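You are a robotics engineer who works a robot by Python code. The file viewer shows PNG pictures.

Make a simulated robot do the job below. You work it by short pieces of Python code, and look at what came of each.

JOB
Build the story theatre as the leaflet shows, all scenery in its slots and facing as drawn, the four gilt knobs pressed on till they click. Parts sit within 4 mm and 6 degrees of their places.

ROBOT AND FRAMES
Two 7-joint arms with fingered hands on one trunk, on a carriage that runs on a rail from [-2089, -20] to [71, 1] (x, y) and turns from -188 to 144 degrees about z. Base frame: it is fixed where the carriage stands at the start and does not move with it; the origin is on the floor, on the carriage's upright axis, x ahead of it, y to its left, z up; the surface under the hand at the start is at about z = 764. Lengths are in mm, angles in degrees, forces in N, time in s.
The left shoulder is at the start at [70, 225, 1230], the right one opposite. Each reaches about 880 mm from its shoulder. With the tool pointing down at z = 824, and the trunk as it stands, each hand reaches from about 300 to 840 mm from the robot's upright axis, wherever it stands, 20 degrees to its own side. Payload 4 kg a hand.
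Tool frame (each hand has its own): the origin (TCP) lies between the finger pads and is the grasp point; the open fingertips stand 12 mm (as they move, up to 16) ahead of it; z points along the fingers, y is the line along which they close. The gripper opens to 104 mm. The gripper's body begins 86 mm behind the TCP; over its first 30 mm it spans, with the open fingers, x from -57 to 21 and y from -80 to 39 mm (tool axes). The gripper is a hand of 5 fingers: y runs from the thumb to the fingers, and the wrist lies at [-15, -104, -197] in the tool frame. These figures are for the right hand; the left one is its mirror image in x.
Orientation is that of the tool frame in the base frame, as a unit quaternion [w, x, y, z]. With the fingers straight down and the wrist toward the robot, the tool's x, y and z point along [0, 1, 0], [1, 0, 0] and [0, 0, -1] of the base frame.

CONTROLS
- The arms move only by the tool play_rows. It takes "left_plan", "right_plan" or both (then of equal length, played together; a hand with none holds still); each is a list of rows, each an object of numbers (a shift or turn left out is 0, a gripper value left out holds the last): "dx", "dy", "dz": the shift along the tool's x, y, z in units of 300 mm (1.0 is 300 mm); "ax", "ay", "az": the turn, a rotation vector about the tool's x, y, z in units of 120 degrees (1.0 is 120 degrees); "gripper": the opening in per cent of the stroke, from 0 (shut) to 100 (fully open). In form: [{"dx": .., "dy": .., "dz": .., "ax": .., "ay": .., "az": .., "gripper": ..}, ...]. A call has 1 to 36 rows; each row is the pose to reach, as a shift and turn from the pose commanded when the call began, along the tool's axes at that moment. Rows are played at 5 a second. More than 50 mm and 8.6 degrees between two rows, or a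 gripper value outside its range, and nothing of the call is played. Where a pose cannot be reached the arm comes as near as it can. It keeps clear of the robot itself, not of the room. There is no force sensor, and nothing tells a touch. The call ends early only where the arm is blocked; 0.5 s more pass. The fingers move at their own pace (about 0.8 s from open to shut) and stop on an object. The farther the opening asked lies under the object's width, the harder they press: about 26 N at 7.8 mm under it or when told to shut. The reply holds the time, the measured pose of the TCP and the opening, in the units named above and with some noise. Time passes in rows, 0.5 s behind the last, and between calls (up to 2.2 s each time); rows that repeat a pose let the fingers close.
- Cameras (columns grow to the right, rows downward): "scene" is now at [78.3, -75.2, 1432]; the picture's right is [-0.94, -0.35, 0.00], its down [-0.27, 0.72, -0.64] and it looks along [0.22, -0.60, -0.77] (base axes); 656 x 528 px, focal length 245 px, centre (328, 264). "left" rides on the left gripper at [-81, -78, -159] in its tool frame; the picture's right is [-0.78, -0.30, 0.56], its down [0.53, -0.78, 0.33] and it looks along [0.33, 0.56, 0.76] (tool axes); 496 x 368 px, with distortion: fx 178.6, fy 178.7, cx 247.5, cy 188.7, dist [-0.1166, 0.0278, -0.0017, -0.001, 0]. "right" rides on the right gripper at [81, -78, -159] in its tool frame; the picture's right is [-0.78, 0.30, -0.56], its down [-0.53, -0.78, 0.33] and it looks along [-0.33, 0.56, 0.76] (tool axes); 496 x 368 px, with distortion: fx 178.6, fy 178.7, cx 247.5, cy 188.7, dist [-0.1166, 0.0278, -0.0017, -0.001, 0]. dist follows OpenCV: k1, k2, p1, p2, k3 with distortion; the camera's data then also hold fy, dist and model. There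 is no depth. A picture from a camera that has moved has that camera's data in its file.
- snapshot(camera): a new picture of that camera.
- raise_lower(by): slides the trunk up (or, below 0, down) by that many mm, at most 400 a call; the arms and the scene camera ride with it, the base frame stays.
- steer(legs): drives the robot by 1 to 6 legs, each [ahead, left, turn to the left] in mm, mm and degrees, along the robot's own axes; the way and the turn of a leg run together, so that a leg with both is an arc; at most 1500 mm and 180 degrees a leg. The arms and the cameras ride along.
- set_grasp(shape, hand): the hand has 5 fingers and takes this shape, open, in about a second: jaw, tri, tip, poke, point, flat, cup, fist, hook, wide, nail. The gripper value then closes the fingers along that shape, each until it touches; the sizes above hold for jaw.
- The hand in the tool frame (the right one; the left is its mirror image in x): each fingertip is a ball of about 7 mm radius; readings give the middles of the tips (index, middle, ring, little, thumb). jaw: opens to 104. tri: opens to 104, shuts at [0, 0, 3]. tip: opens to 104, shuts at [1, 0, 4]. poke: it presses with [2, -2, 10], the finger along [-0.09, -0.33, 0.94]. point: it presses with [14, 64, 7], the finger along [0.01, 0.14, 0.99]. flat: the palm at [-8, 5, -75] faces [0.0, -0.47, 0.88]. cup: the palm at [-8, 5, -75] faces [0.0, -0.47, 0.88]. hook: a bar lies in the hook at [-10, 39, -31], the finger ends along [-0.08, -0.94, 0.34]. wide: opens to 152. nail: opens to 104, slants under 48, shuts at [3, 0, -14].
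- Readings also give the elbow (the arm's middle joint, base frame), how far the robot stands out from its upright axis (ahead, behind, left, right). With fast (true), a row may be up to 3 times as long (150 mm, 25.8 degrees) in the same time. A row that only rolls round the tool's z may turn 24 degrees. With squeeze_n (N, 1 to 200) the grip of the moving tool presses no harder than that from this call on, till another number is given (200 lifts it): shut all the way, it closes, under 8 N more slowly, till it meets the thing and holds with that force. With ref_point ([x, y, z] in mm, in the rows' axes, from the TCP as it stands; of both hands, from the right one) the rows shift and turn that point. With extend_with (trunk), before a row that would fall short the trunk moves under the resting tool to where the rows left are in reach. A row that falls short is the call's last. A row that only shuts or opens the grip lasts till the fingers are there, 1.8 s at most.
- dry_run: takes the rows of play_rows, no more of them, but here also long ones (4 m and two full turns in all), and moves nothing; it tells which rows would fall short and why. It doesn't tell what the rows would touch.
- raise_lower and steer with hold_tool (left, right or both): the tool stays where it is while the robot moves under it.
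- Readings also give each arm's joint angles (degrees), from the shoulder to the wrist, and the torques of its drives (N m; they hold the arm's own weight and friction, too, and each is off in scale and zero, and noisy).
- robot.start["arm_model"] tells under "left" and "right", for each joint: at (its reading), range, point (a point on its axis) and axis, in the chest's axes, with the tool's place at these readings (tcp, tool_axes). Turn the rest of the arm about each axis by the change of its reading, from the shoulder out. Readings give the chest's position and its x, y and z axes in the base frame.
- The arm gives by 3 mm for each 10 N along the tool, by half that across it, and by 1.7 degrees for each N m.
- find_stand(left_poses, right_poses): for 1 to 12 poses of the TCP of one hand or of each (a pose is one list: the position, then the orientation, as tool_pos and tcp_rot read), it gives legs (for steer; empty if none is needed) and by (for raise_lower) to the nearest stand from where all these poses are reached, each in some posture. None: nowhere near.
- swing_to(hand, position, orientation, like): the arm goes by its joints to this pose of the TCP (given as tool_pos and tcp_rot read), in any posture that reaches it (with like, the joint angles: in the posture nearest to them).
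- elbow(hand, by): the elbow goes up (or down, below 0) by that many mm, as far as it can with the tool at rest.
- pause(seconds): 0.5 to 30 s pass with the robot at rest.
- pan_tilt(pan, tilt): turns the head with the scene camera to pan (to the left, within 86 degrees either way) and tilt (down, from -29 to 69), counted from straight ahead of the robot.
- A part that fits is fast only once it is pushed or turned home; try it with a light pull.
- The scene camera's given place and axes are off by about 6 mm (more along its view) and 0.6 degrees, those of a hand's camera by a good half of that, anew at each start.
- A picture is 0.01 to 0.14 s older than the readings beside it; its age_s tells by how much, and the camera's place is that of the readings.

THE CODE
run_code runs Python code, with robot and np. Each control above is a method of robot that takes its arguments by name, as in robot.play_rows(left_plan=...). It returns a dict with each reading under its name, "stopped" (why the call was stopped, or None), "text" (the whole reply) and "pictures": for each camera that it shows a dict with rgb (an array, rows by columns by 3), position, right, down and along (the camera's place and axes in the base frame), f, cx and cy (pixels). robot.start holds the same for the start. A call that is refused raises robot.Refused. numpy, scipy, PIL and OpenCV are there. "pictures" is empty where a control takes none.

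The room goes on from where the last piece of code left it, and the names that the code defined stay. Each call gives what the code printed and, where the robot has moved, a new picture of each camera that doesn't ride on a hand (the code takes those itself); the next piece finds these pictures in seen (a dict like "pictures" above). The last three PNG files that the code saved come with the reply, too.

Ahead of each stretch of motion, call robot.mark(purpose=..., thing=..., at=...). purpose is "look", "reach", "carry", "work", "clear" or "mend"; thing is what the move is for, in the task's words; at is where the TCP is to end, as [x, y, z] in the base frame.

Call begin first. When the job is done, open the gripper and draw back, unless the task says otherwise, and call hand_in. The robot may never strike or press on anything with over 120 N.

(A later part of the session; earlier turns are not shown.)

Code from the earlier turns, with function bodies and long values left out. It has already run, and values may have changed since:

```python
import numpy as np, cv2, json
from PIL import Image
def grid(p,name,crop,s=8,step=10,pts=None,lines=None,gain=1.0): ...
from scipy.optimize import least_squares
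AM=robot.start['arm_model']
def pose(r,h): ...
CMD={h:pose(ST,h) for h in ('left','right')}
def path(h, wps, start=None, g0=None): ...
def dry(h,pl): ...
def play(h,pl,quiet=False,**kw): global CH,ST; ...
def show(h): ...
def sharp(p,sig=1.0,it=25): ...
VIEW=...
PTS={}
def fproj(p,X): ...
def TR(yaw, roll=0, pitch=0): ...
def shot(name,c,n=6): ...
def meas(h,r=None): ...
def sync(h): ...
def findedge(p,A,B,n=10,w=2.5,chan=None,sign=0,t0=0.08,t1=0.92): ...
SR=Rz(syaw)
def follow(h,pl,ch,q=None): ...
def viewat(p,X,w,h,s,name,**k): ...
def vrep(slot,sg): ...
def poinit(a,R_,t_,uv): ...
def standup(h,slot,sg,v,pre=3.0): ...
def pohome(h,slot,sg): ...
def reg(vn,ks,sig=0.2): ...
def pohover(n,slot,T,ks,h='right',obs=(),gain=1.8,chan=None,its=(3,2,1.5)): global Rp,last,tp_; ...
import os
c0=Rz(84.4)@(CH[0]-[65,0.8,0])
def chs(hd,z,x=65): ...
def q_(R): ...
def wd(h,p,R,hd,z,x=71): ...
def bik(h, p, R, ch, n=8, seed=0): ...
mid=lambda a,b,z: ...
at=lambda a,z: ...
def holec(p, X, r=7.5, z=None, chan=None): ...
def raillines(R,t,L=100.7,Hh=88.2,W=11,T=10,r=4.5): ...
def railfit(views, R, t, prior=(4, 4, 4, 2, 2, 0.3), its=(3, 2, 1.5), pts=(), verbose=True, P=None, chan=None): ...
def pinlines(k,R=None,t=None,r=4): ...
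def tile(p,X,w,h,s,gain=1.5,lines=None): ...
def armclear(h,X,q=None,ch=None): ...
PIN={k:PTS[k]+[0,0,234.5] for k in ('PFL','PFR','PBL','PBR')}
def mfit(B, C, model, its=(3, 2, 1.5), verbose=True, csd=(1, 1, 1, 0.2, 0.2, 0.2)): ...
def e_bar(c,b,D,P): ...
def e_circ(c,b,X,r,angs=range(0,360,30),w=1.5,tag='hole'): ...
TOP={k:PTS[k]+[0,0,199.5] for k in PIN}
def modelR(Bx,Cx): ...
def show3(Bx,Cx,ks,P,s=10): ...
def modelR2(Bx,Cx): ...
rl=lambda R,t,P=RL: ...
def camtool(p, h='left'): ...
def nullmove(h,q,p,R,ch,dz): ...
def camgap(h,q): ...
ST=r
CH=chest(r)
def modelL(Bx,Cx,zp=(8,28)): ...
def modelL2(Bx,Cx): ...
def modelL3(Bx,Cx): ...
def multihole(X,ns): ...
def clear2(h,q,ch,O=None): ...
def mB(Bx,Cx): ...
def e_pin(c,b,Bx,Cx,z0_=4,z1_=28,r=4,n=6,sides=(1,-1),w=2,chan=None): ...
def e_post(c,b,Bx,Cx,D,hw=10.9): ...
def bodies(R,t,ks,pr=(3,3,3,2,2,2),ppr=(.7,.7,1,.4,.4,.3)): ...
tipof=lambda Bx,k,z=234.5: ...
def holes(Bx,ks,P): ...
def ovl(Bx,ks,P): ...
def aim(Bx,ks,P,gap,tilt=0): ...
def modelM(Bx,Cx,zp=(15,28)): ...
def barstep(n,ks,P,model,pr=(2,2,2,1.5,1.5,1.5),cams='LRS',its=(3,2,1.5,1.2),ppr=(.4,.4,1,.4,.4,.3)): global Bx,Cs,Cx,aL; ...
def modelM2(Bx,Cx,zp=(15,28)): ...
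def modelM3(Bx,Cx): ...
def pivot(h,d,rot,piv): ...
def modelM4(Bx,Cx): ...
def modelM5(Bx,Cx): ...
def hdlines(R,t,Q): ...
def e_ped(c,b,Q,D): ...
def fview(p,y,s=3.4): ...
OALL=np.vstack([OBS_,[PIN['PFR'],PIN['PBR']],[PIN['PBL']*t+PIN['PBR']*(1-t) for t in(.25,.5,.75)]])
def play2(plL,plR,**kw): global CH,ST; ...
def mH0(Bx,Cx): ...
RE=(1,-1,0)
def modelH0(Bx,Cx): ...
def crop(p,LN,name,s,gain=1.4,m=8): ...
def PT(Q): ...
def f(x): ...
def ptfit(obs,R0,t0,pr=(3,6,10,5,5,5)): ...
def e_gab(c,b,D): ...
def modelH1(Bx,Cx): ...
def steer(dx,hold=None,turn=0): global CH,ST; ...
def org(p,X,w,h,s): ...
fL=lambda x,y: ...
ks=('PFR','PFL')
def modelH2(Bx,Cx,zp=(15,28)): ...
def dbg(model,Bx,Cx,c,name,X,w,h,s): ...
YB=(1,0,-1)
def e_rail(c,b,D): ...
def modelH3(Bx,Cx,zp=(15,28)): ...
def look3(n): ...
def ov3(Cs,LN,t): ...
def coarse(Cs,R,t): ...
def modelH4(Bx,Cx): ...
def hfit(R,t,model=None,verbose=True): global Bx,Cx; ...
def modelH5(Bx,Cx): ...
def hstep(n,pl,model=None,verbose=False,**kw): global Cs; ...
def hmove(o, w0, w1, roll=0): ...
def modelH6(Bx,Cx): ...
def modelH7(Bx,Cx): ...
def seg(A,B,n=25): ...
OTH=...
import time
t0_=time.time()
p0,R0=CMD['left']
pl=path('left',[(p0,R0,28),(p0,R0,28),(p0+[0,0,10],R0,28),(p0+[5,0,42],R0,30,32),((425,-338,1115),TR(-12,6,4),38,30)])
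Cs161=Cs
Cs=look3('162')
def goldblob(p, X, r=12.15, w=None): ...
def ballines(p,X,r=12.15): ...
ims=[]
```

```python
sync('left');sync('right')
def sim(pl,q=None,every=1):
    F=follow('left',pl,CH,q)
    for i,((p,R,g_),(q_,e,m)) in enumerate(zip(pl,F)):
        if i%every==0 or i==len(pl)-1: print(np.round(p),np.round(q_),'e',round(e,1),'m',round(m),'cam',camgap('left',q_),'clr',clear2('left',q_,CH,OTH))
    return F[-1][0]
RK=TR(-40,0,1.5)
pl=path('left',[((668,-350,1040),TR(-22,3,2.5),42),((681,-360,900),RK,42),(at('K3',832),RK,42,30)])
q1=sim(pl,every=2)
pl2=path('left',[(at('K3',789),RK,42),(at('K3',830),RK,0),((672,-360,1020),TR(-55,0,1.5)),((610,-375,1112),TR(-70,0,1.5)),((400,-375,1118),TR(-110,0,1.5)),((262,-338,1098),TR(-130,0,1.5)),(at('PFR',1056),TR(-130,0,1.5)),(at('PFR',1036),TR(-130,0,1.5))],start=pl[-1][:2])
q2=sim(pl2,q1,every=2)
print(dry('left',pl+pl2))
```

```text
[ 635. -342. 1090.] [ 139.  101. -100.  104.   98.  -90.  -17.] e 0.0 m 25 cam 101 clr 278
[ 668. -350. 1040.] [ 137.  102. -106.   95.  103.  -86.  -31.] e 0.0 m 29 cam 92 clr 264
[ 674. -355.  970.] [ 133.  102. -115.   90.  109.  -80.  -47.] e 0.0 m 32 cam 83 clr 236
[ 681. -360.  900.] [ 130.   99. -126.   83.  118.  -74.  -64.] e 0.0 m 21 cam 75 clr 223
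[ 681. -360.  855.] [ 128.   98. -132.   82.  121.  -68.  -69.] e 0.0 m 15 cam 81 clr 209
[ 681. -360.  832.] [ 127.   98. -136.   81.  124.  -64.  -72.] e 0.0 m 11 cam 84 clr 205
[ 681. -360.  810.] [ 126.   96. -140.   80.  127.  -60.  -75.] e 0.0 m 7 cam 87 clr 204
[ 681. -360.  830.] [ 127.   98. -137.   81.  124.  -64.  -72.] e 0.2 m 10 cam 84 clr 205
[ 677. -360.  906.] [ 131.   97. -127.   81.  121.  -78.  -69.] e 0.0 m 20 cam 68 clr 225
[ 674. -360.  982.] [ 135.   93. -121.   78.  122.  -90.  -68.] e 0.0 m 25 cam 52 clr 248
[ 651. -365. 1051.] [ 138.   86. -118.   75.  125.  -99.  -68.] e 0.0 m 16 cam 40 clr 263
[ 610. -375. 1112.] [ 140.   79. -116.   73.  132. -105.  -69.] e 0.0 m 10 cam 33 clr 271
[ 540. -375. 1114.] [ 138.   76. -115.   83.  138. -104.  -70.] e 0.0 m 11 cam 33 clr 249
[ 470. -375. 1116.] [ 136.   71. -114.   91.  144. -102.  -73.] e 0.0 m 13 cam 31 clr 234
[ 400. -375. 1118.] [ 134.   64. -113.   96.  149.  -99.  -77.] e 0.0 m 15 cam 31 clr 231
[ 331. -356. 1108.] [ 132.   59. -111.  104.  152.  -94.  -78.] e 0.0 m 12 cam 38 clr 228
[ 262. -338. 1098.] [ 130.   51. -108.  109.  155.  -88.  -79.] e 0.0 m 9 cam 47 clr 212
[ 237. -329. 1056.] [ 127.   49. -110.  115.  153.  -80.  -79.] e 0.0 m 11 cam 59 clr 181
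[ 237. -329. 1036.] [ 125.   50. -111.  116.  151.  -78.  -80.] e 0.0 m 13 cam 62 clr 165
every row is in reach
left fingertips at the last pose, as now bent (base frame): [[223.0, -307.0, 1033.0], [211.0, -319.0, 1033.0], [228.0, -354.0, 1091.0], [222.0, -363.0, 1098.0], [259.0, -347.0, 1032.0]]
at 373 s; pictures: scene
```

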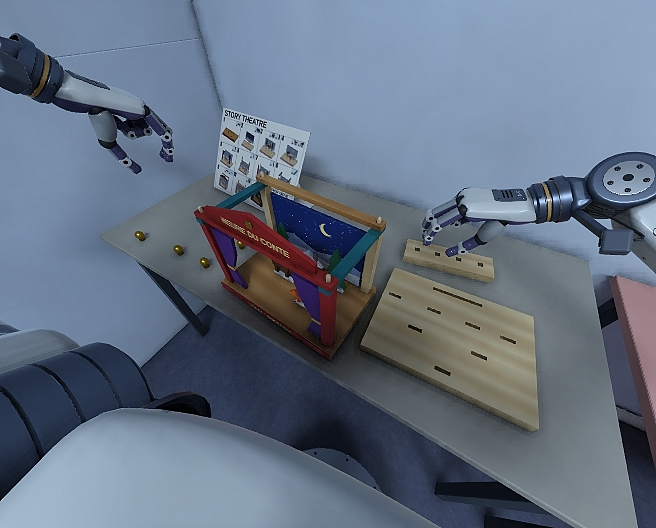

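```python
for yk,ys in((-25,(-20,-25,-55,-105,-125)),(-15,(-10,-15,-45,-100,-125))):
    RK=TR(yk,0,1.5);print('---',yk)
    pl=path('left',[((668,-350,1040),TR(-15,3,2.5),42),((681,-360,900),RK,42),(at('K3',832),RK,42,30)])
    q1=sim(pl,every=20)
    pl2=path('left',[(at('K3',789),RK,42),(at('K3',830),RK,0),((665,-385,1000),TR(ys[0],0,1.5)),((612,-420,1076),TR(ys[1],0,1.5)),((400,-420,1078),TR(ys[2],0,1.5)),((270,-385,1075),TR(ys[3],0,1.5)),(at('PFR',1062),TR(ys[4],0,1.5)),(at('PFR',1036),TR(ys[4],0,1.5))],start=pl[-1][:2])
    q2=sim(pl2,q1,every=2)
```

```text
--- -25
[ 635. -342. 1090.] [139. 101. -99. 105.  96. -89. -14.] e 0.0 m 26 cam 102 clr 277
[ 681. -360.  832.] [ 130.  104. -134.   89.  110.  -58.  -52.] e 0.0 m 13 cam 96 clr 191
[ 681. -360.  810.] [ 130.  104. -138.   88.  112.  -55.  -54.] e 0.0 m 9 cam 98 clr 190
[ 681. -360.  830.] [ 130.  104. -134.   89.  111.  -58.  -52.] e 0.1 m 13 cam 96 clr 191
[ 674. -370.  898.] [ 130.  103. -124.   92.  106.  -66.  -42.] e 0.0 m 23 cam 96 clr 198
[ 668. -380.  966.] [ 133.  100. -117.   92.  105.  -73.  -34.] e 0.0 m 30 cam 97 clr 213
[ 647. -397. 1025.] [ 135.   95. -113.   92.  106.  -78.  -28.] e 0.0 m 34 cam 98 clr 229
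[ 612. -420. 1076.] [ 137.   88. -111.   91.  109.  -81.  -25.] e 0.0 m 33 cam 99 clr 240
[ 541. -420. 1077.] [ 136.   86. -111.   99.  114.  -79.  -25.] e 0.0 m 34 cam 100 clr 221
[ 471. -420. 1077.] [ 135.   82. -111.  105.  119.  -76.  -25.] e 0.0 m 35 cam 100 clr 209
[ 400. -420. 1078.] [ 133.   75. -111.  110.  124.  -71.  -26.] e 0.0 m 34 cam 101 clr 207
[ 363. -410. 1077.] [ 131.   71. -110.  110.  131.  -72.  -37.] e 0.0 m 33 cam 95 clr 206
[ 326. -400. 1076.] [ 128.   66. -108.  110.  138.  -74.  -47.] e 0.0 m 26 cam 87 clr 203
[ 289. -390. 1075.] [ 125.   59. -106.  109.  143.  -76.  -56.] e 0.0 m 21 cam 78 clr 195
[ 259. -366. 1071.] [ 123.   55. -103.  111.  146.  -78.  -64.] e 0.0 m 18 cam 70 clr 186
[ 237. -329. 1062.] [ 121.   52. -101.  115.  149.  -80.  -70.] e 0.0 m 15 cam 63 clr 177
[ 237. -329. 1036.] [ 119.   53. -103.  117.  146.  -78.  -71.] e 0.0 m 18 cam 66 clr 156
--- -15
[ 635. -342. 1090.] [139. 101. -99. 105.  96. -89. -14.] e 0.0 m 26 cam 102 clr 277
[ 681. -360.  832.] [ 130.  107. -132.   94.  101.  -55.  -38.] e 0.0 m 15 cam 103 clr 179
[ 681. -360.  810.] [ 130.  107. -136.   93.  102.  -51.  -40.] e 0.0 m 11 cam 104 clr 178
[ 681. -360.  830.] [ 129.  107. -132.   94.  101.  -54.  -38.] e 0.1 m 15 cam 103 clr 179
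[ 674. -370.  898.] [ 130.  106. -122.   97.   98.  -63.  -29.] e 0.0 m 25 cam 103 clr 186
[ 668. -380.  966.] [ 132.  102. -115.   97.   97.  -71.  -21.] e 0.0 m 32 cam 104 clr 202
[ 647. -397. 1025.] [ 134.   97. -111.   97.   99.  -77.  -16.] e 0.0 m 36 cam 104 clr 222
[ 612. -420. 1076.] [ 136.   89. -109.   95.  102.  -79.  -13.] e 0.0 m 34 cam 105 clr 237
[ 541. -420. 1077.] [ 136.   87. -109.  103.  107.  -78.  -12.] e 0.0 m 34 cam 105 clr 220
[ 471. -420. 1077.] [ 135.   83. -110.  109.  112.  -74.  -12.] e 0.0 m 35 cam 105 clr 211
[ 400. -420. 1078.] [ 133.   77. -109.  114.  117.  -70.  -13.] e 0.0 m 30 cam 106 clr 211
[ 363. -410. 1077.] [ 131.   73. -108.  113.  126.  -70.  -26.] e 0.0 m 31 cam 102 clr 209
[ 326. -400. 1076.] [ 128.   67. -106.  112.  134.  -71.  -39.] e 0.0 m 30 cam 94 clr 202
[ 289. -390. 1075.] [ 124.   61. -104.  111.  140.  -74.  -50.] e 0.0 m 24 cam 85 clr 194
[ 262. -371. 1072.] [ 122.   56. -102.  111.  144.  -77.  -59.] e 0.0 m 20 cam 75 clr 186
[ 245. -343. 1065.] [ 120.   54. -100.  114.  147.  -80.  -66.] e 0.0 m 17 cam 67 clr 178
[ 237. -329. 1036.] [ 117.   53. -101.  117.  145.  -78.  -70.] e 0.0 m 19 cam 66 clr 154
at 373 s; pictures: none, as the robot has not moved
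```

```python
RK=TR(-20,0,1.5)
robot.mark(purpose='reach',thing='gilt knob',at=[681.,-360.,789.])
pl=path('left',[((668,-350,1040),TR(-15,3,2.5),40,46),((681,-360,900),RK,40,47),(at('K3',832),RK,40,30)])
play('left',pl,squeeze_n=200);print(ST['left_fingertips'])
pL=shot('L163','left',8);pS=shot('S163','scene',8)
GD=(.5,.5,-1)
def ballfit(ps,X,r=12.15,angs=None,w=2.5,chan=GD,zfix=None,free_r=False):
    X=np.array(X,float)
    for it in range(3):
        F=[]
        for j,p in enumerate(ps):
            a,b,v=goldblob(p,X)
            for t in np.radians(list(angs[j] if angs else range(-125,126,12))):
                n=a*np.cos(t)+b*np.sin(t);d=-a*np.sin(t)+b*np.cos(t)
                e=findedge(p,X+r*n-d,X+r*n+d,n=1,t0=.5,t1=.5,w=w if it==0 else 1.5,chan=chan)
                if e: F.append((j,n,e[0][1],e[0][2]))
        def f(x): return np.r_[[(fproj(ps[j],np.array([x[:3]+x[3]*n]))[0]-u)@nn for j,n,u,nn in F],(x[:3]-X)*.02,(x[3]-r)*(.02 if free_r else 5),0 if zfix is None else (x[2]-zfix)*2]
        s=least_squares(f,np.r_[X,r],loss='soft_l1',f_scale=.3);X=s.x[:3];r=s.x[3]
    return X,r,len(F),float(np.std(s.fun[:len(F)]))
pLs=sharp(pL)
print(ballfit([pLs],at('K3',785),zfix=785,free_r=True,w=4),ballfit([pLs,pS],at('K3',785),free_r=True,w=3))
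viewat(pLs,at('K3',800),120,100,10,'a.png',gain=1.4,lines=ballines(pL,at('K3',785)),step=10)
```

```text
left t 375.1 pos [ 679.3 -359.4  832.1] err [-1.4  0.7  0.1] rot err [-0.02, -0.03, -0.17] open 41.0 q [123.0, 104.9, -128.4, 91.9, 108.2, -54.2, -45.5] tq [4.01, -6.65, 5.6, 1.35, 0.41, 0.35, 0.04] elb [626.1, 40.3, 1060.9] chestz 1112.3
[[-7.7, 27.5, 4.2], [9.2, 27.7, 3.6], [25.1, -7.1, -55.1], [36.0, -8.3, -61.1], [-0.1, -28.2, 3.0]]
(array([ 683.2, -361. ,  785. ]), np.float64(11.554813425821123), 21, 0.09095343062986001) (array([ 684.6, -363.4,  779.9]), np.float64(11.792734462479567), 42, 0.42709358348924925)
at 375 s; pictures: scene, a.png
```

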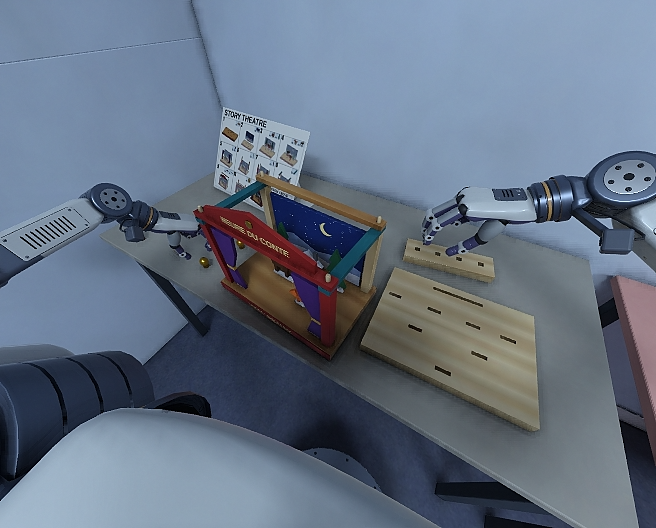

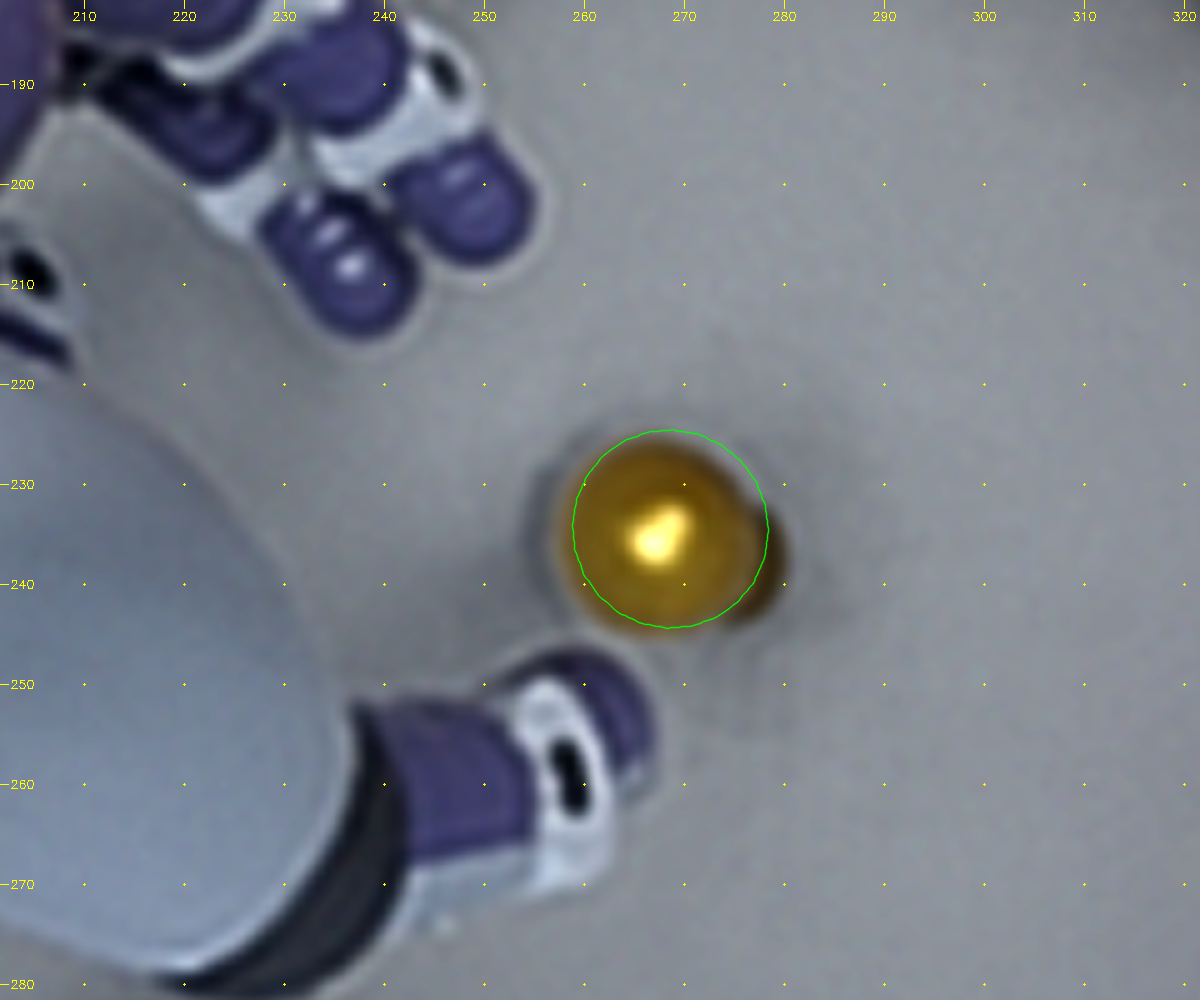

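```python
def toolfrom(name):
    p=VIEW[name][1];A=np.array([p['right'],p['down'],p['along']]).T
    M=np.array([[-0.78,-0.30,0.56],[0.53,-0.78,0.33],[0.33,0.56,0.76]]).T
    return p['position'],A
pm,Rm=meas('left');raw=VIEW['L163'][1]
print(Rm.T@(raw['position']-pm),Rm.T@(pL['position']-pm))
ps=np.array([robot.snapshot(camera='left')['pictures']['left']['position'] for i in range(8)]);print(ps.std(0),ps.mean(0),raw['position'])
Rt=pose(ST,'left')[1];pt=raw['position']-Rm@[-81,-78,-159];print(pt,pm)
LN=[]
for f_ in np.array(ST['left_fingertips'])[[0,1,4]]: LN+=ballines(pL,pt+Rm@f_,7)
viewat(pLs,at('K3',810),100,100,10,'a.png',gain=1.4,lines=LN,step=10)
```

```text
[ -83.1  -77.7 -158.1] [ -83.   -70.3 -153.5]
[0. 0. 0.] [ 629.3 -254.   988.1] [ 629.3 -254.   988.1]
[ 677.2 -359.   831.2] [ 679.3 -359.4  832.1]
at 375 s; pictures: a.png
```

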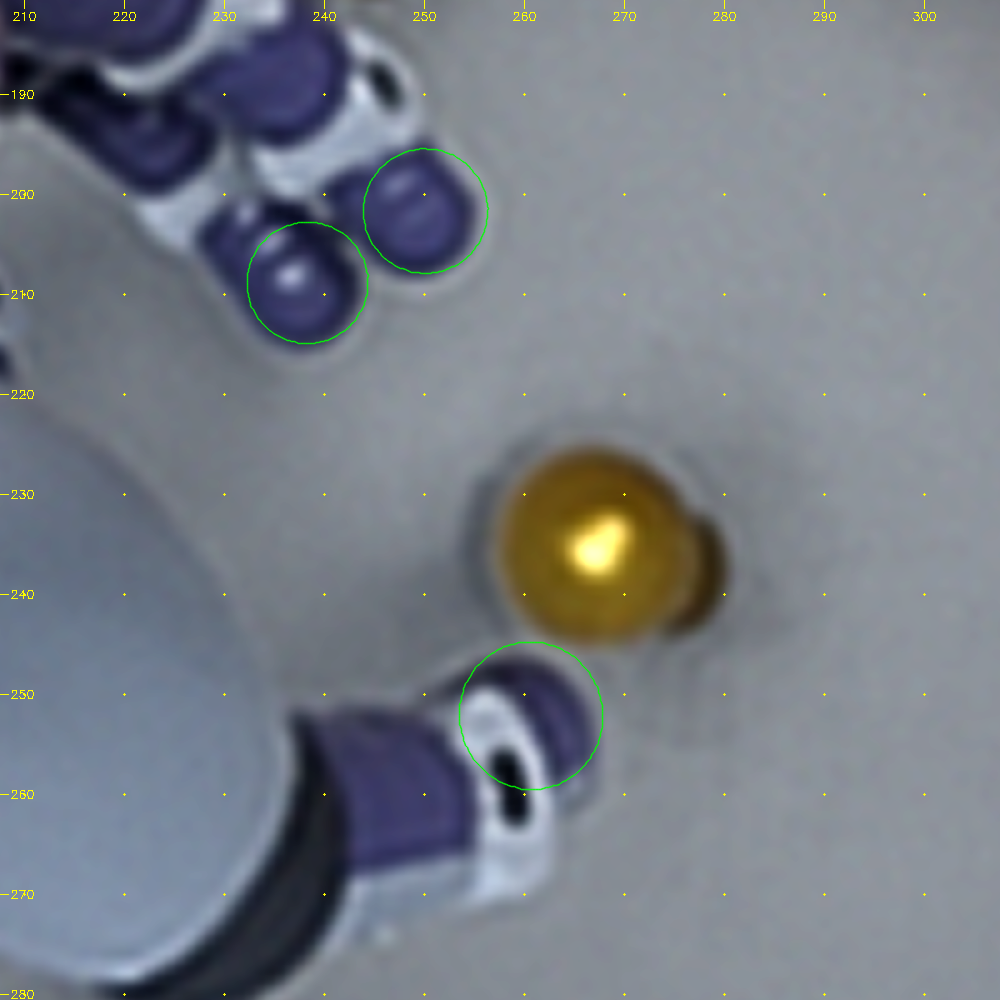

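```python
def tcpc(name):
    Rm=meas('left')[1];return VIEW[name][1]['position']-Rm@[-81,-78,-159],Rm
BOFF=np.array([1.,1.1,4.2])
X=ballfit([pLs],at('K3',785),zfix=785,free_r=True,w=4)[0];pt,Rm=tcpc('L163');d=X-(pt+Rm@BOFF);print(d)
p0=CMD['left'][0]
play('left',path('left',[(p0+[d[0],d[1],-18],RK,38,20),(p0+d,RK,33,13)]));print(ST['left_fingertips'])
pL=shot('L164','left',8);pLs=sharp(pL);pS=shot('S164','scene',8)
X2,r_,n_,sd=ballfit([pLs],X,r=11.6,zfix=785,w=2.5,angs=[list(range(-140,-85,10))+list(range(-30,31,10))+list(range(90,140,10))]);pt,Rm=tcpc('L164');print(X2,r_,n_,sd,'in tool',Rm.T@(X2-pt))
LN=ballines(pL,X2,11.6)
for f_ in np.array(ST['left_fingertips'])[[0,1,4]]: LN+=ballines(pL,pt+Rm@f_,7)
viewat(pLs,X2,80,80,12,'a.png',gain=1.4,lines=LN,step=10);viewat(pS,X2+[0,0,10],50,50,16,'b.png',gain=1.5,step=0)
```

```text
[  5.4  -0.6 -42.1]
left t 376.2 pos [ 686.9 -361.3  788.4] err [ 0.8 -0.6 -1.5] rot err [-0.02, -0.03, -0.17] open 33.8 q [113.3, 100.3, -130.3, 87.6, 118.3, -44.7, -54.0] tq [3.99, -5.08, 5.13, 0.65, 0.42, 0.44, 0.04] elb [633.3, 22.0, 1080.4] chestz 1110.7
[[-9.1, 24.0, 4.3], [9.5, 24.5, 3.8], [25.1, -7.1, -55.1], [36.0, -7.9, -60.0], [0.0, -25.9, 4.0]]
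[ 682.8 -360.6  785. ] 11.758200345069548 18 0.1351203444336272 in tool [-2.4  0.2  3.7]
at 376 s; pictures: scene, a.png, b.png
```

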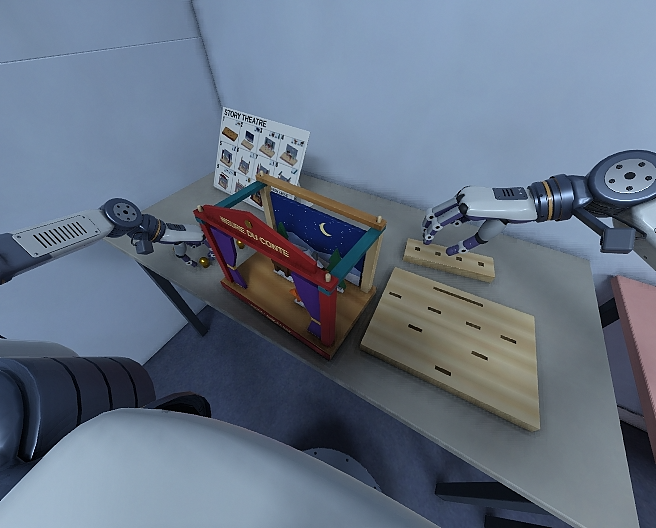

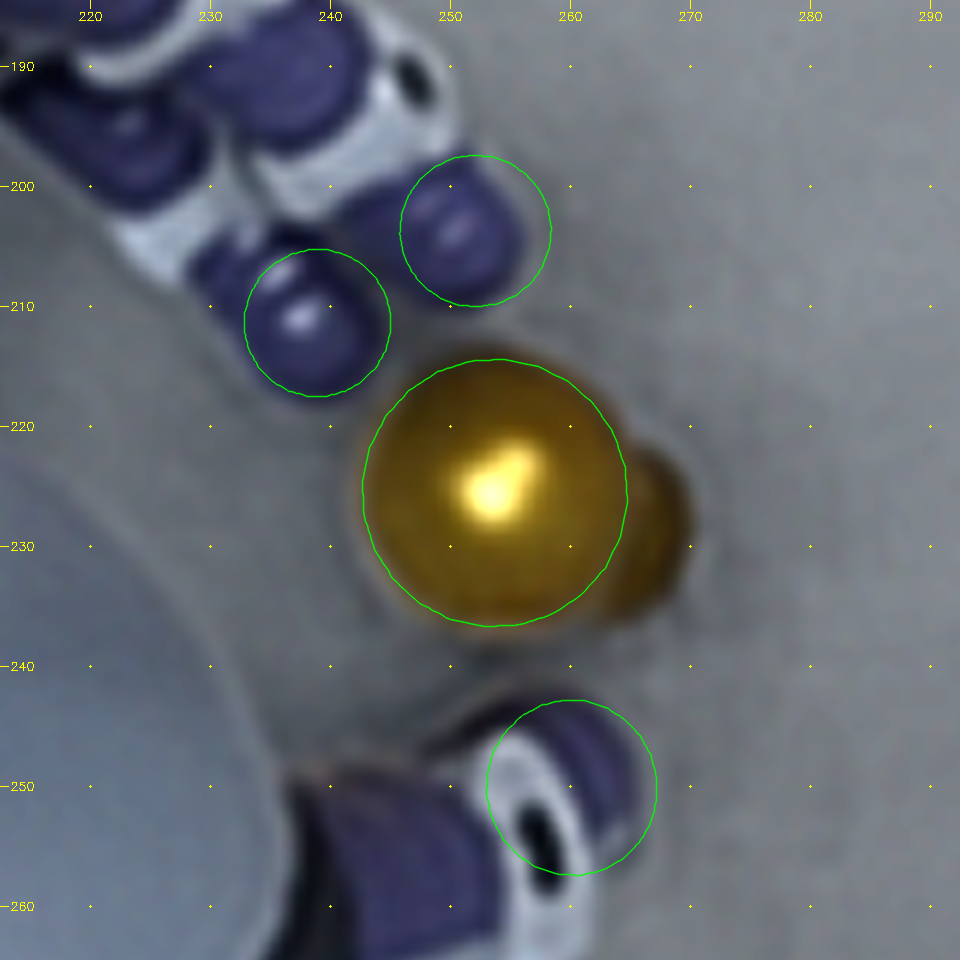

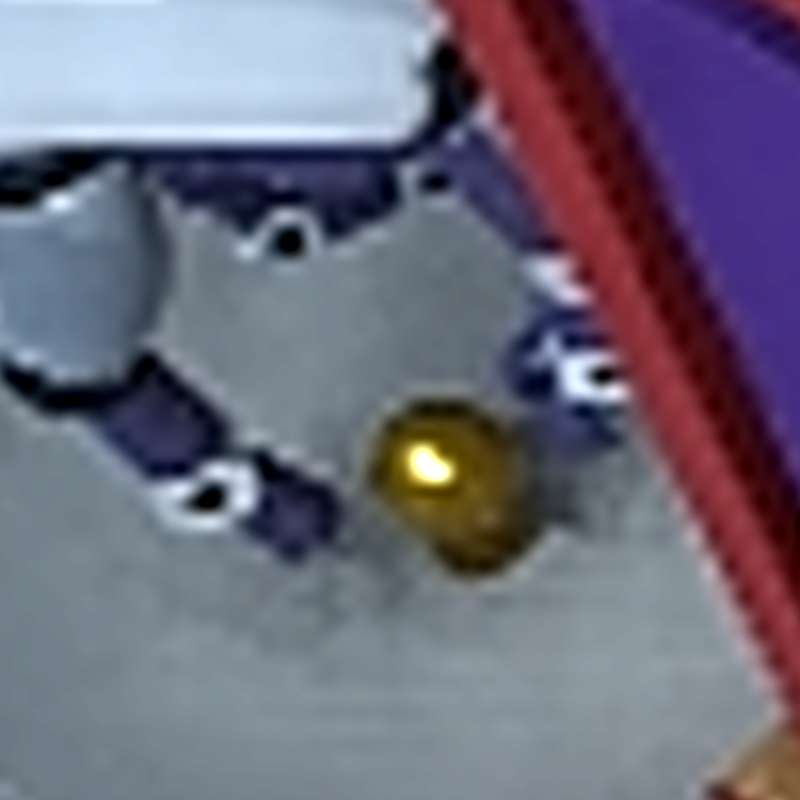

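```python
AB=[list(range(-140,-85,10))+list(range(-30,31,10))+list(range(90,140,10))]
def ballchk(n,X,zfix=785,angs=AB,w=2.5):
    global pL,pLs,pS
    pL=shot('L'+n,'left',8);pLs=sharp(pL);pS=shot('S'+n,'scene',8)
    X2,r_,n_,sd=ballfit([pLs],X,r=11.8,zfix=zfix,w=w,angs=angs);pt,Rm=tcpc('L'+n);b=Rm.T@(X2-pt);print(X2,round(r_,2),n_,round(sd,2),'in tool',b,'tcp',pt,ST['left_fingertips'])
    LN=ballines(pL,X2,11.8)
    for f_ in np.array(ST['left_fingertips'])[[0,1,4]]: LN+=ballines(pL,pt+Rm@f_,7)
    Image.fromarray(np.hstack([tile(pLs,X2,64,64,10,1.4,LN),tile(pS,X2+[0,0,5],32,32,20,1.5)[:630] if False else cv2.resize(tile(pS,X2+[0,0,5],40,40,16,1.5),(630,630))])).save('a.png');os.remove('t.png')
    return X2,b,Rm
p0=CMD['left'][0]
play('left',path('left',[(p0+Rm@[-3.6,-.2,0],RK,29,2)]))
X2,b,Rm=ballchk('165',X2)
```

```text
left t 377.1 pos [ 683.  -359.5  788.9] err [ 0.2 -0.3 -1. ] rot err [-0.02, -0.03, -0.17] open 29.2 q [113.1, 100.6, -130.9, 88.3, 118.1, -43.7, -53.9] tq [4.05, -4.59, 5.53, 0.66, 0.46, 0.27, 0.04] elb [634.1, 23.7, 1085.7] chestz 1115.1
[ 682.4 -361.2  785. ] 11.89 18 0.16 in tool [1.7 1.3 2.9] tcp [ 681.3 -359.3  787.9] [[-8.4, 21.6, 4.6], [9.8, 21.7, 4.7], [24.8, -6.2, -56.1], [36.8, -8.0, -63.0], [0.7, -23.5, 2.6]]
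at 377 s; pictures: scene, a.png
```

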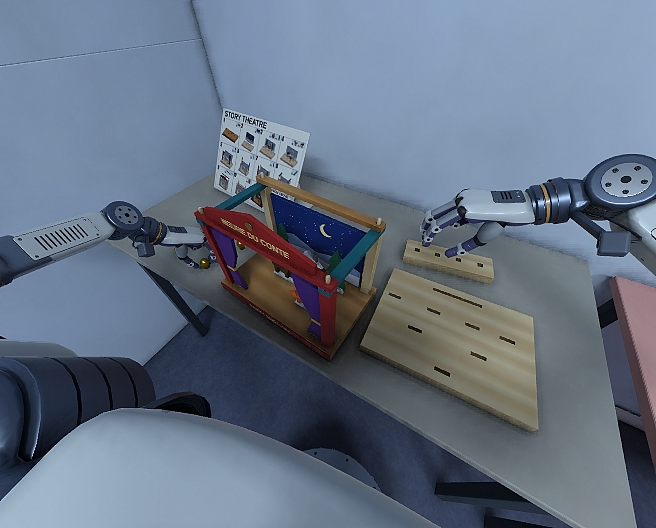

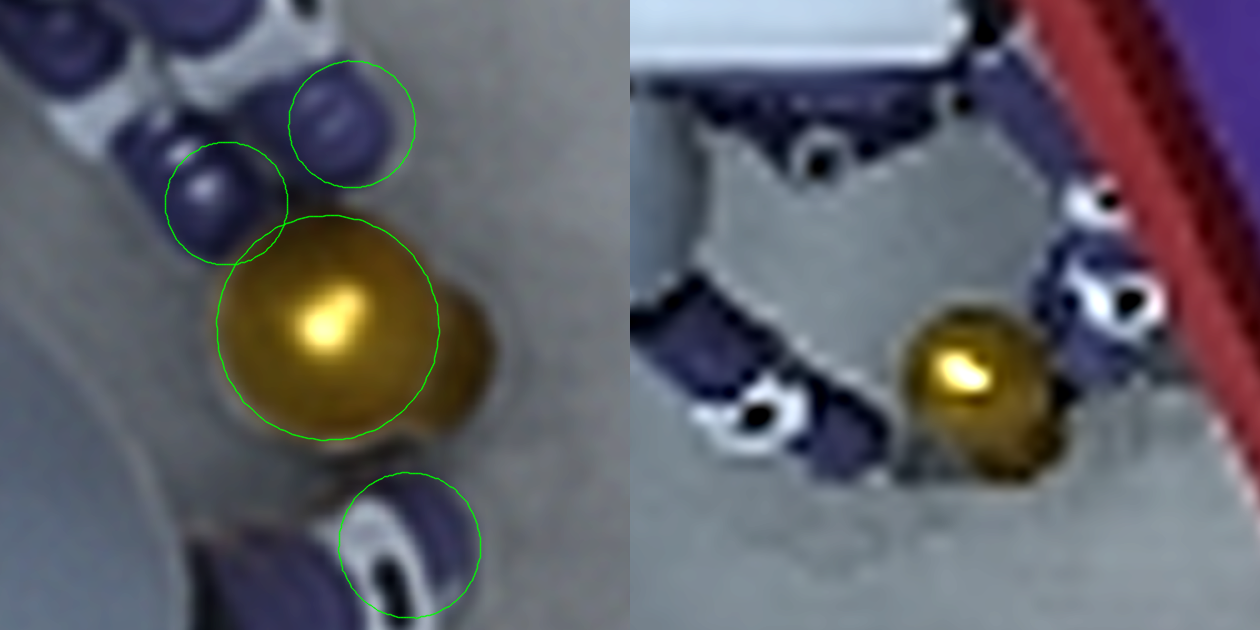

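```python
p0=CMD['left'][0]
play('left',[(p0,RK,24),(p0,RK,20.5),(p0,RK,16.5),(p0,RK,16.5)])
X2,b,Rm=ballchk('166',X2,zfix=785,angs=[list(range(-20,41,10))+list(range(-140,-110,10))+list(range(120,150,10))])
```

```text
left t 378.9 pos [ 683.  -359.4  789.2] err [ 0.2 -0.2 -0.7] rot err [-0.04, -0.14, -0.17] open 20.4 q [113.2, 100.6, -130.9, 88.3, 118.1, -43.8, -53.9] tq [3.94, -5.38, 5.52, 0.75, 0.51, 0.35, 0.01] elb [634.1, 23.7, 1085.7] chestz 1115.1
[ 681.9 -362.9  785. ] 11.82 10 0.12 in tool [1.7 3.1 3.3] tcp [ 681.4 -359.3  788.2] [[-8.0, 18.5, 4.1], [9.4, 17.7, 2.9], [25.4, -6.1, -63.8], [35.8, -6.9, -69.9], [-1.4, -13.5, 2.2]]
at 379 s; pictures: scene, a.png
```

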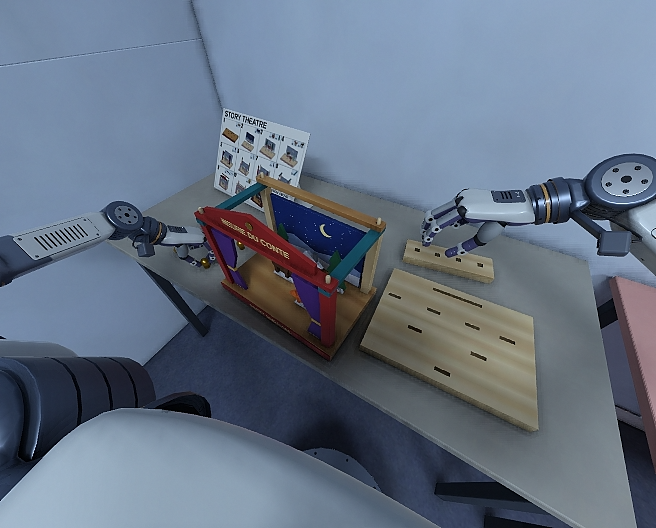

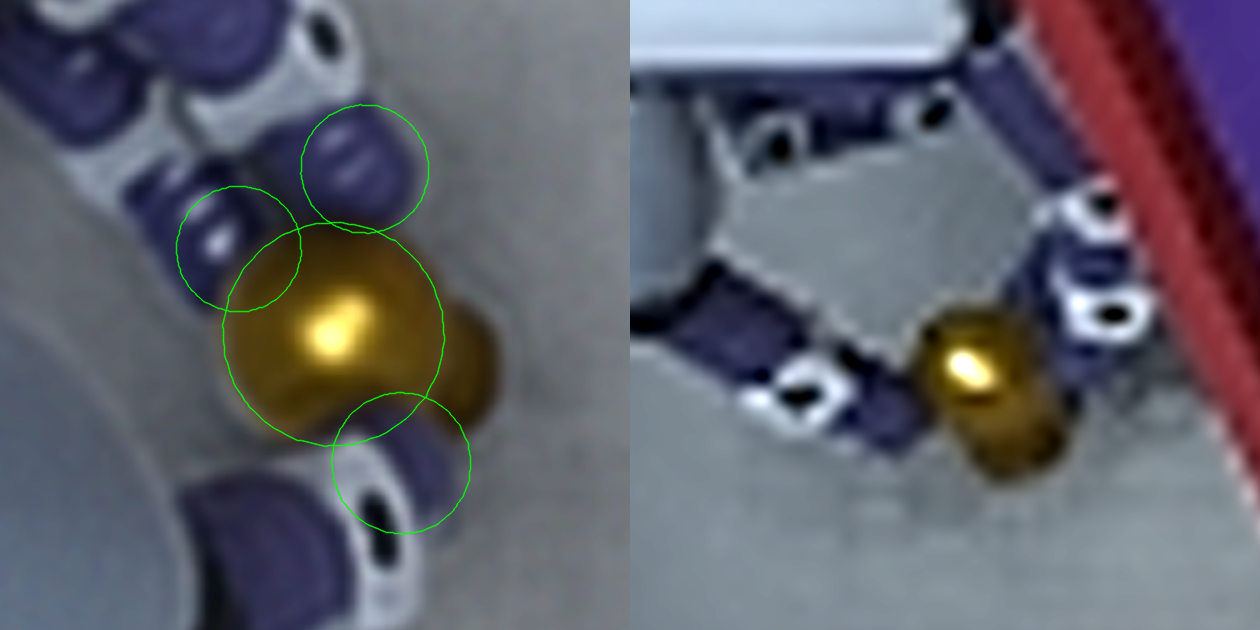

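```python
GB=b.copy();RF=TR(-125,0,1.5);eo=CMD['left'][0]-tcpc('L166')[0];print(eo)
tgt=at('PFR',1058)-RF@GB;print(tgt)
robot.mark(purpose='carry',thing='gilt knob',at=[float(v) for v in np.round(at('PFR',1040))])
p0=CMD['left'][0]
pl=path('left',[(p0+[0,0,12],RK,None,12),(p0+[0,0,42],RK,None,30),((665,-385,1000),TR(-15,0,1.5),None,44),((612,-420,1078),TR(-20,0,1.5)),((400,-420,1080),TR(-50,0,1.5),None,44),((272,-387,1078),TR(-102,0,1.5)),(tgt+[0,0,8],RF),(tgt,RF,None,8)])
sim(pl,every=5)
play('left',pl);print(ST['left_fingertips'])
Cs=look3('167');pt,Rm=tcpc('L167');Xb=pt+Rm@GB;print(pt,Xb)
def knoblines(p,X,R=np.eye(3),rb=8.5,hb=20.5):
    th=np.linspace(0,2*np.pi,19);return ballines(p,X,11.9)+[[X+R@[rb*np.cos(a),rb*np.sin(a),-hb] for a in th]]
def kshow(Cs,X,k,R=np.eye(3),lines=True,Bp=None):
    ims=[]
    for c in Cs:
        w={'L':64,'R':40,'S':40}[c];s=640//w
        ims.append(tile(Cs[c],(X+PIN[k])/2,w,w,s,1.4,(knoblines(Cs[c],X,R)+pinlines(k,*(Bp or (None,None)))[-1:]) if lines else None)[:620,:620])
    return np.hstack(ims)
Image.fromarray(np.vstack([kshow(Cs,Xb,'PFR',lines=False),kshow(Cs,Xb,'PFR')])).save('a.png');os.remove('t.png')
```

```text
[1.3 0.1 1.7]
[ 240.9 -329.6 1061.2]
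[ 683. -359.  802.] [ 113.  102. -128.   90.  116.  -46.  -51.] e 0.0 m 19 cam 103 clr 186
[ 665. -385. 1000.] [ 119.   99. -101.   95.  103.  -73.  -25.] e 0.0 m 42 cam 102 clr 223
[ 527. -420. 1079.] [123.  86. -96. 103. 111. -78. -18.] e 0.0 m 37 cam 103 clr 218
[ 363. -411. 1079.] [119.  73. -95. 112. 125. -74. -29.] e 0.0 m 32 cam 99 clr 201
[ 272. -387. 1078.] [114.  57. -92. 109. 139. -79. -53.] e 0.0 m 25 cam 77 clr 187
[ 241. -330. 1061.] [111.  53. -89. 116. 144. -84. -65.] e 0.1 m 20 cam 63 clr 165
left t 384.4 pos [ 240.4 -331.1 1061.7] err [-0.5 -1.5  0.5] rot err [0.09, -0.09, 0.02] open 20.8 q [109.8, 53.0, -87.5, 115.3, 143.8, -84.6, -64.3] tq [10.11, -1.42, 4.32, -2.31, 0.91, 0.29, 0.02] elb [580.2, -226.8, 1186.2] chestz 1111.7
[[-9.1, 16.6, 3.8], [8.2, 16.6, 2.3], [25.5, -4.1, -65.1], [37.5, -5.8, -70.0], [0.2, -14.9, 2.6]]
[ 240.5 -330.7 1060.6] [ 237.  -330.3 1057.4]
at 384 s; pictures: scene, a.png
```

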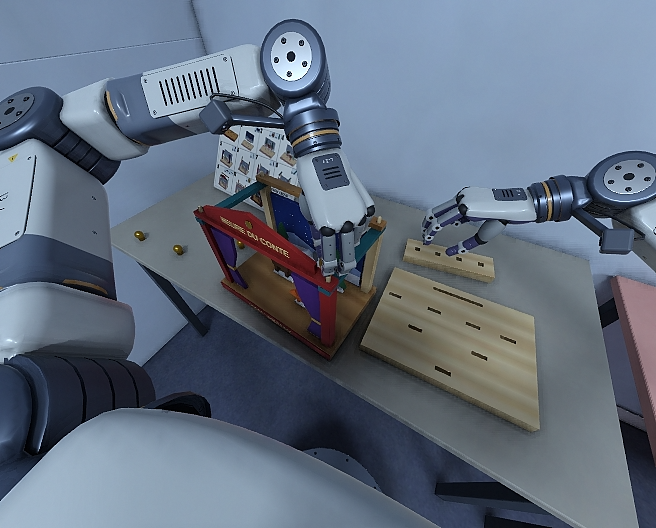

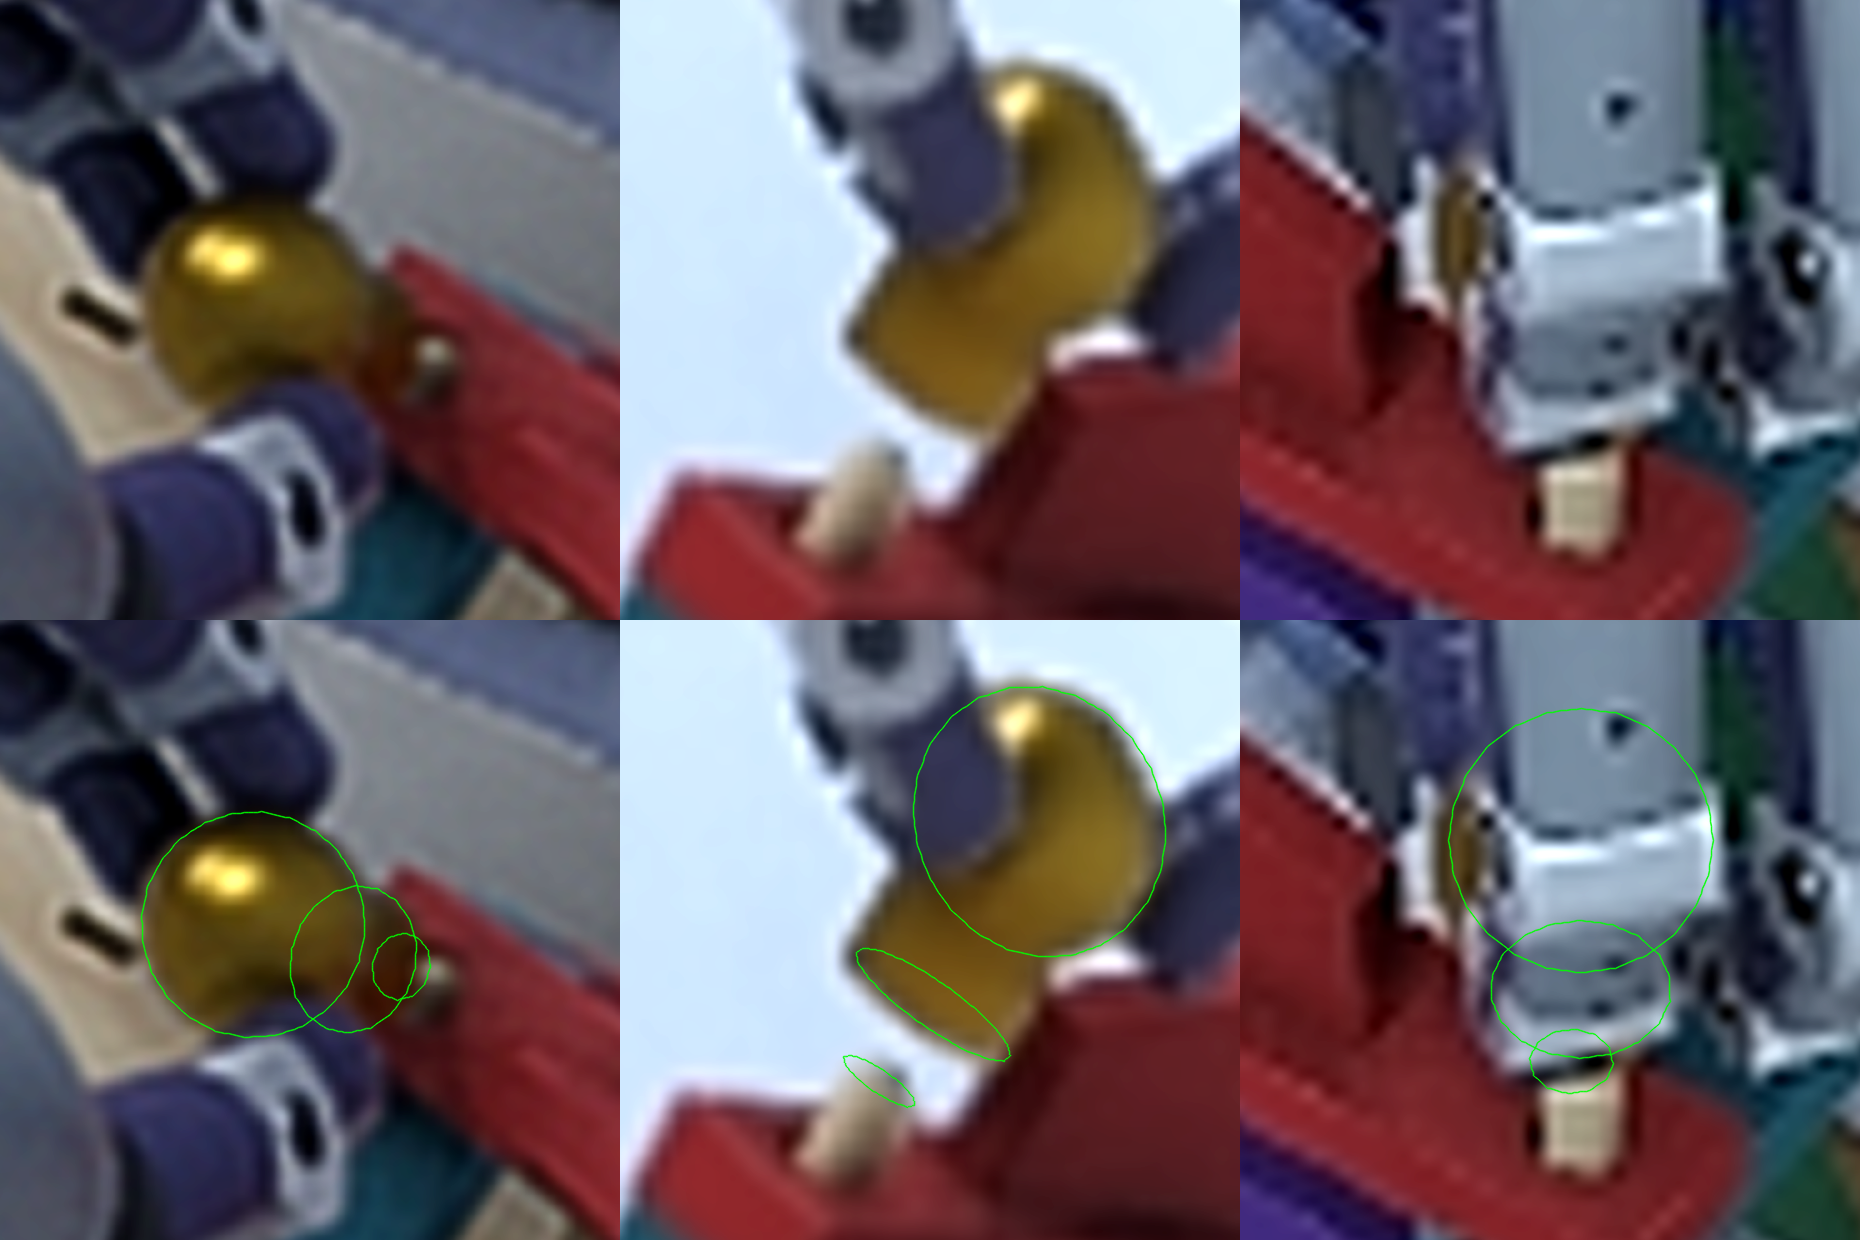

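```python
KN=dict(r=11.9,rb=8.5,h=21.)
def vdir(c,b,Bx,Cx):
    R,t=Bx[b];v=R.T@(np.array(Cx[c]['position'])-t);return v/np.linalg.norm(v)
def e_ball(c,b,Bx,Cx,angs,chan=GD,w=1.5):
    v=-vdir(c,b,Bx,Cx);a=np.array([0,0,1.])-v*v[2];a/=np.linalg.norm(a);bb=np.cross(v,a);o=[]
    for t in np.radians(list(angs)):
        n=a*np.cos(t)+bb*np.sin(t);d=-a*np.sin(t)+bb*np.cos(t);o.append((c,b,KN['r']*n-d,KN['r']*n+d,dict(n=1,t0=.5,t1=.5,w=w,tag='ball',chan=chan)))
    return o
def e_arc(c,b,Bx,Cx,z,r,angs,chan=None,w=1.5,tag='arc',off=(0,0,0)):
    # angle 0 faces the camera, +90 is on the picture's right
    v=vdir(c,b,Bx,Cx) if not np.any(off) else Bx[b][0].T@(np.array(Cx[c]['position'])-Bx[b][1])-np.array(off);a0=np.degrees(np.arctan2(v[1],v[0]));o=e_circ(c,b,np.array(off)+[0,0,z],r,[a0+a for a in angs],w=w,tag=tag)
    for e in o: e[4]['chan']=chan
    return o
def e_side(c,b,Bx,Cx,z0_,z1_,r,sides,n=3,chan=None,w=1.5,tag='side'):
    v=vdir(c,b,Bx,Cx);u=np.array([-v[1],v[0],0]);u/=np.linalg.norm(u)
    return [(c,b,s*r*u+[0,0,z0_],s*r*u+[0,0,z1_],dict(n=n,t0=0,t1=1,tag=tag+'%+d'%s,w=w,chan=chan)) for s in sides]
def e_line(c,b,A,B,n,chan=None,tag='ln',w=2,wt=1): return [(c,b,A,B,dict(n=n,t0=0,t1=1,tag=tag,chan=chan,w=w,wt=wt))]
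ZT=1015.8-792;ZP=234.5
def modelK1(Bx,Cx):
    k='PFR';h,rb=KN['h'],KN['rb']
    m=e_ball('R','knob',Bx,Cx,range(-30,71,12))+e_ball('R','knob',Bx,Cx,(125,135))+e_side('R','knob',Bx,Cx,-h+2,-h+7,rb,(-1,),chan=GD)+e_arc('R','knob',Bx,Cx,-h,rb,range(-50,51,20),GD)
    m+=e_side('R',k,Bx,Cx,ZP-6,ZP-2.5,4,(-1,1),chan=YB)+e_arc('R',k,Bx,Cx,ZT,4,(-30,0,30),(0,1,0),tag='foot')+e_post('R',k,Bx,Cx,dict(far=(.1,.8,8,RE),back=(.05,.8,8,RE)))+e_line('R',k,(-10,10.8,ZT),(-1,10.8,ZT),3,RE,'ht')
    m+=e_ball('L','knob',Bx,Cx,list(range(-20,41,10))+list(range(-70,-20,10))+list(range(120,150,10)))+e_arc('L','knob',Bx,Cx,-h,rb,range(20,81,15),None)
    m+=e_arc('L',k,Bx,Cx,ZT,4,(-60,-30,0,30,60),(0,1,0),tag='foot')+e_line('L',k,(-8,-10.8,ZT),(18,-10.8,ZT),0,RE,'hb')+e_line('L',k,(-9,10.8,ZT),(30,10.8,ZT),6,None,'hf',wt=.5)
    return [e for e in m if e[4]['n']]
def kdbg(model,Bx,Cx,X,name='a.png'):
    E=model(Bx,Cx);ims=[]
    for c in Cx:
        LN=[[Bx[b][0]@(np.array(A)+(np.array(B)-np.array(A))*t)+Bx[b][1] for t in((k['t0'],k['t1']) if k['t0']!=k['t1'] else (0,1))] for cc,b,A,B,k in E if cc==c]
        w={'L':64,'R':40,'S':40}[c];ims.append(tile(Cx[c],X,w,w,800//w if c!='L' else 13,1.4,LN)[:770,:770])
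    Image.fromarray(np.hstack(ims)).save(name);os.remove('t.png')
C2={c:Cs[c] for c in'LR'}
B0={'knob':[np.eye(3),Xb,(3,3,.1,2,2,2)],'PFR':[SR,PTS['PFR'],(.4,.4,.3,.5,.5,.3)]}
kdbg(modelK1,{k:v[:2] for k,v in B0.items()},C2,(Xb+PIN['PFR'])/2-[0,0,4])
```

```text
at 384 s; pictures: a.png
```

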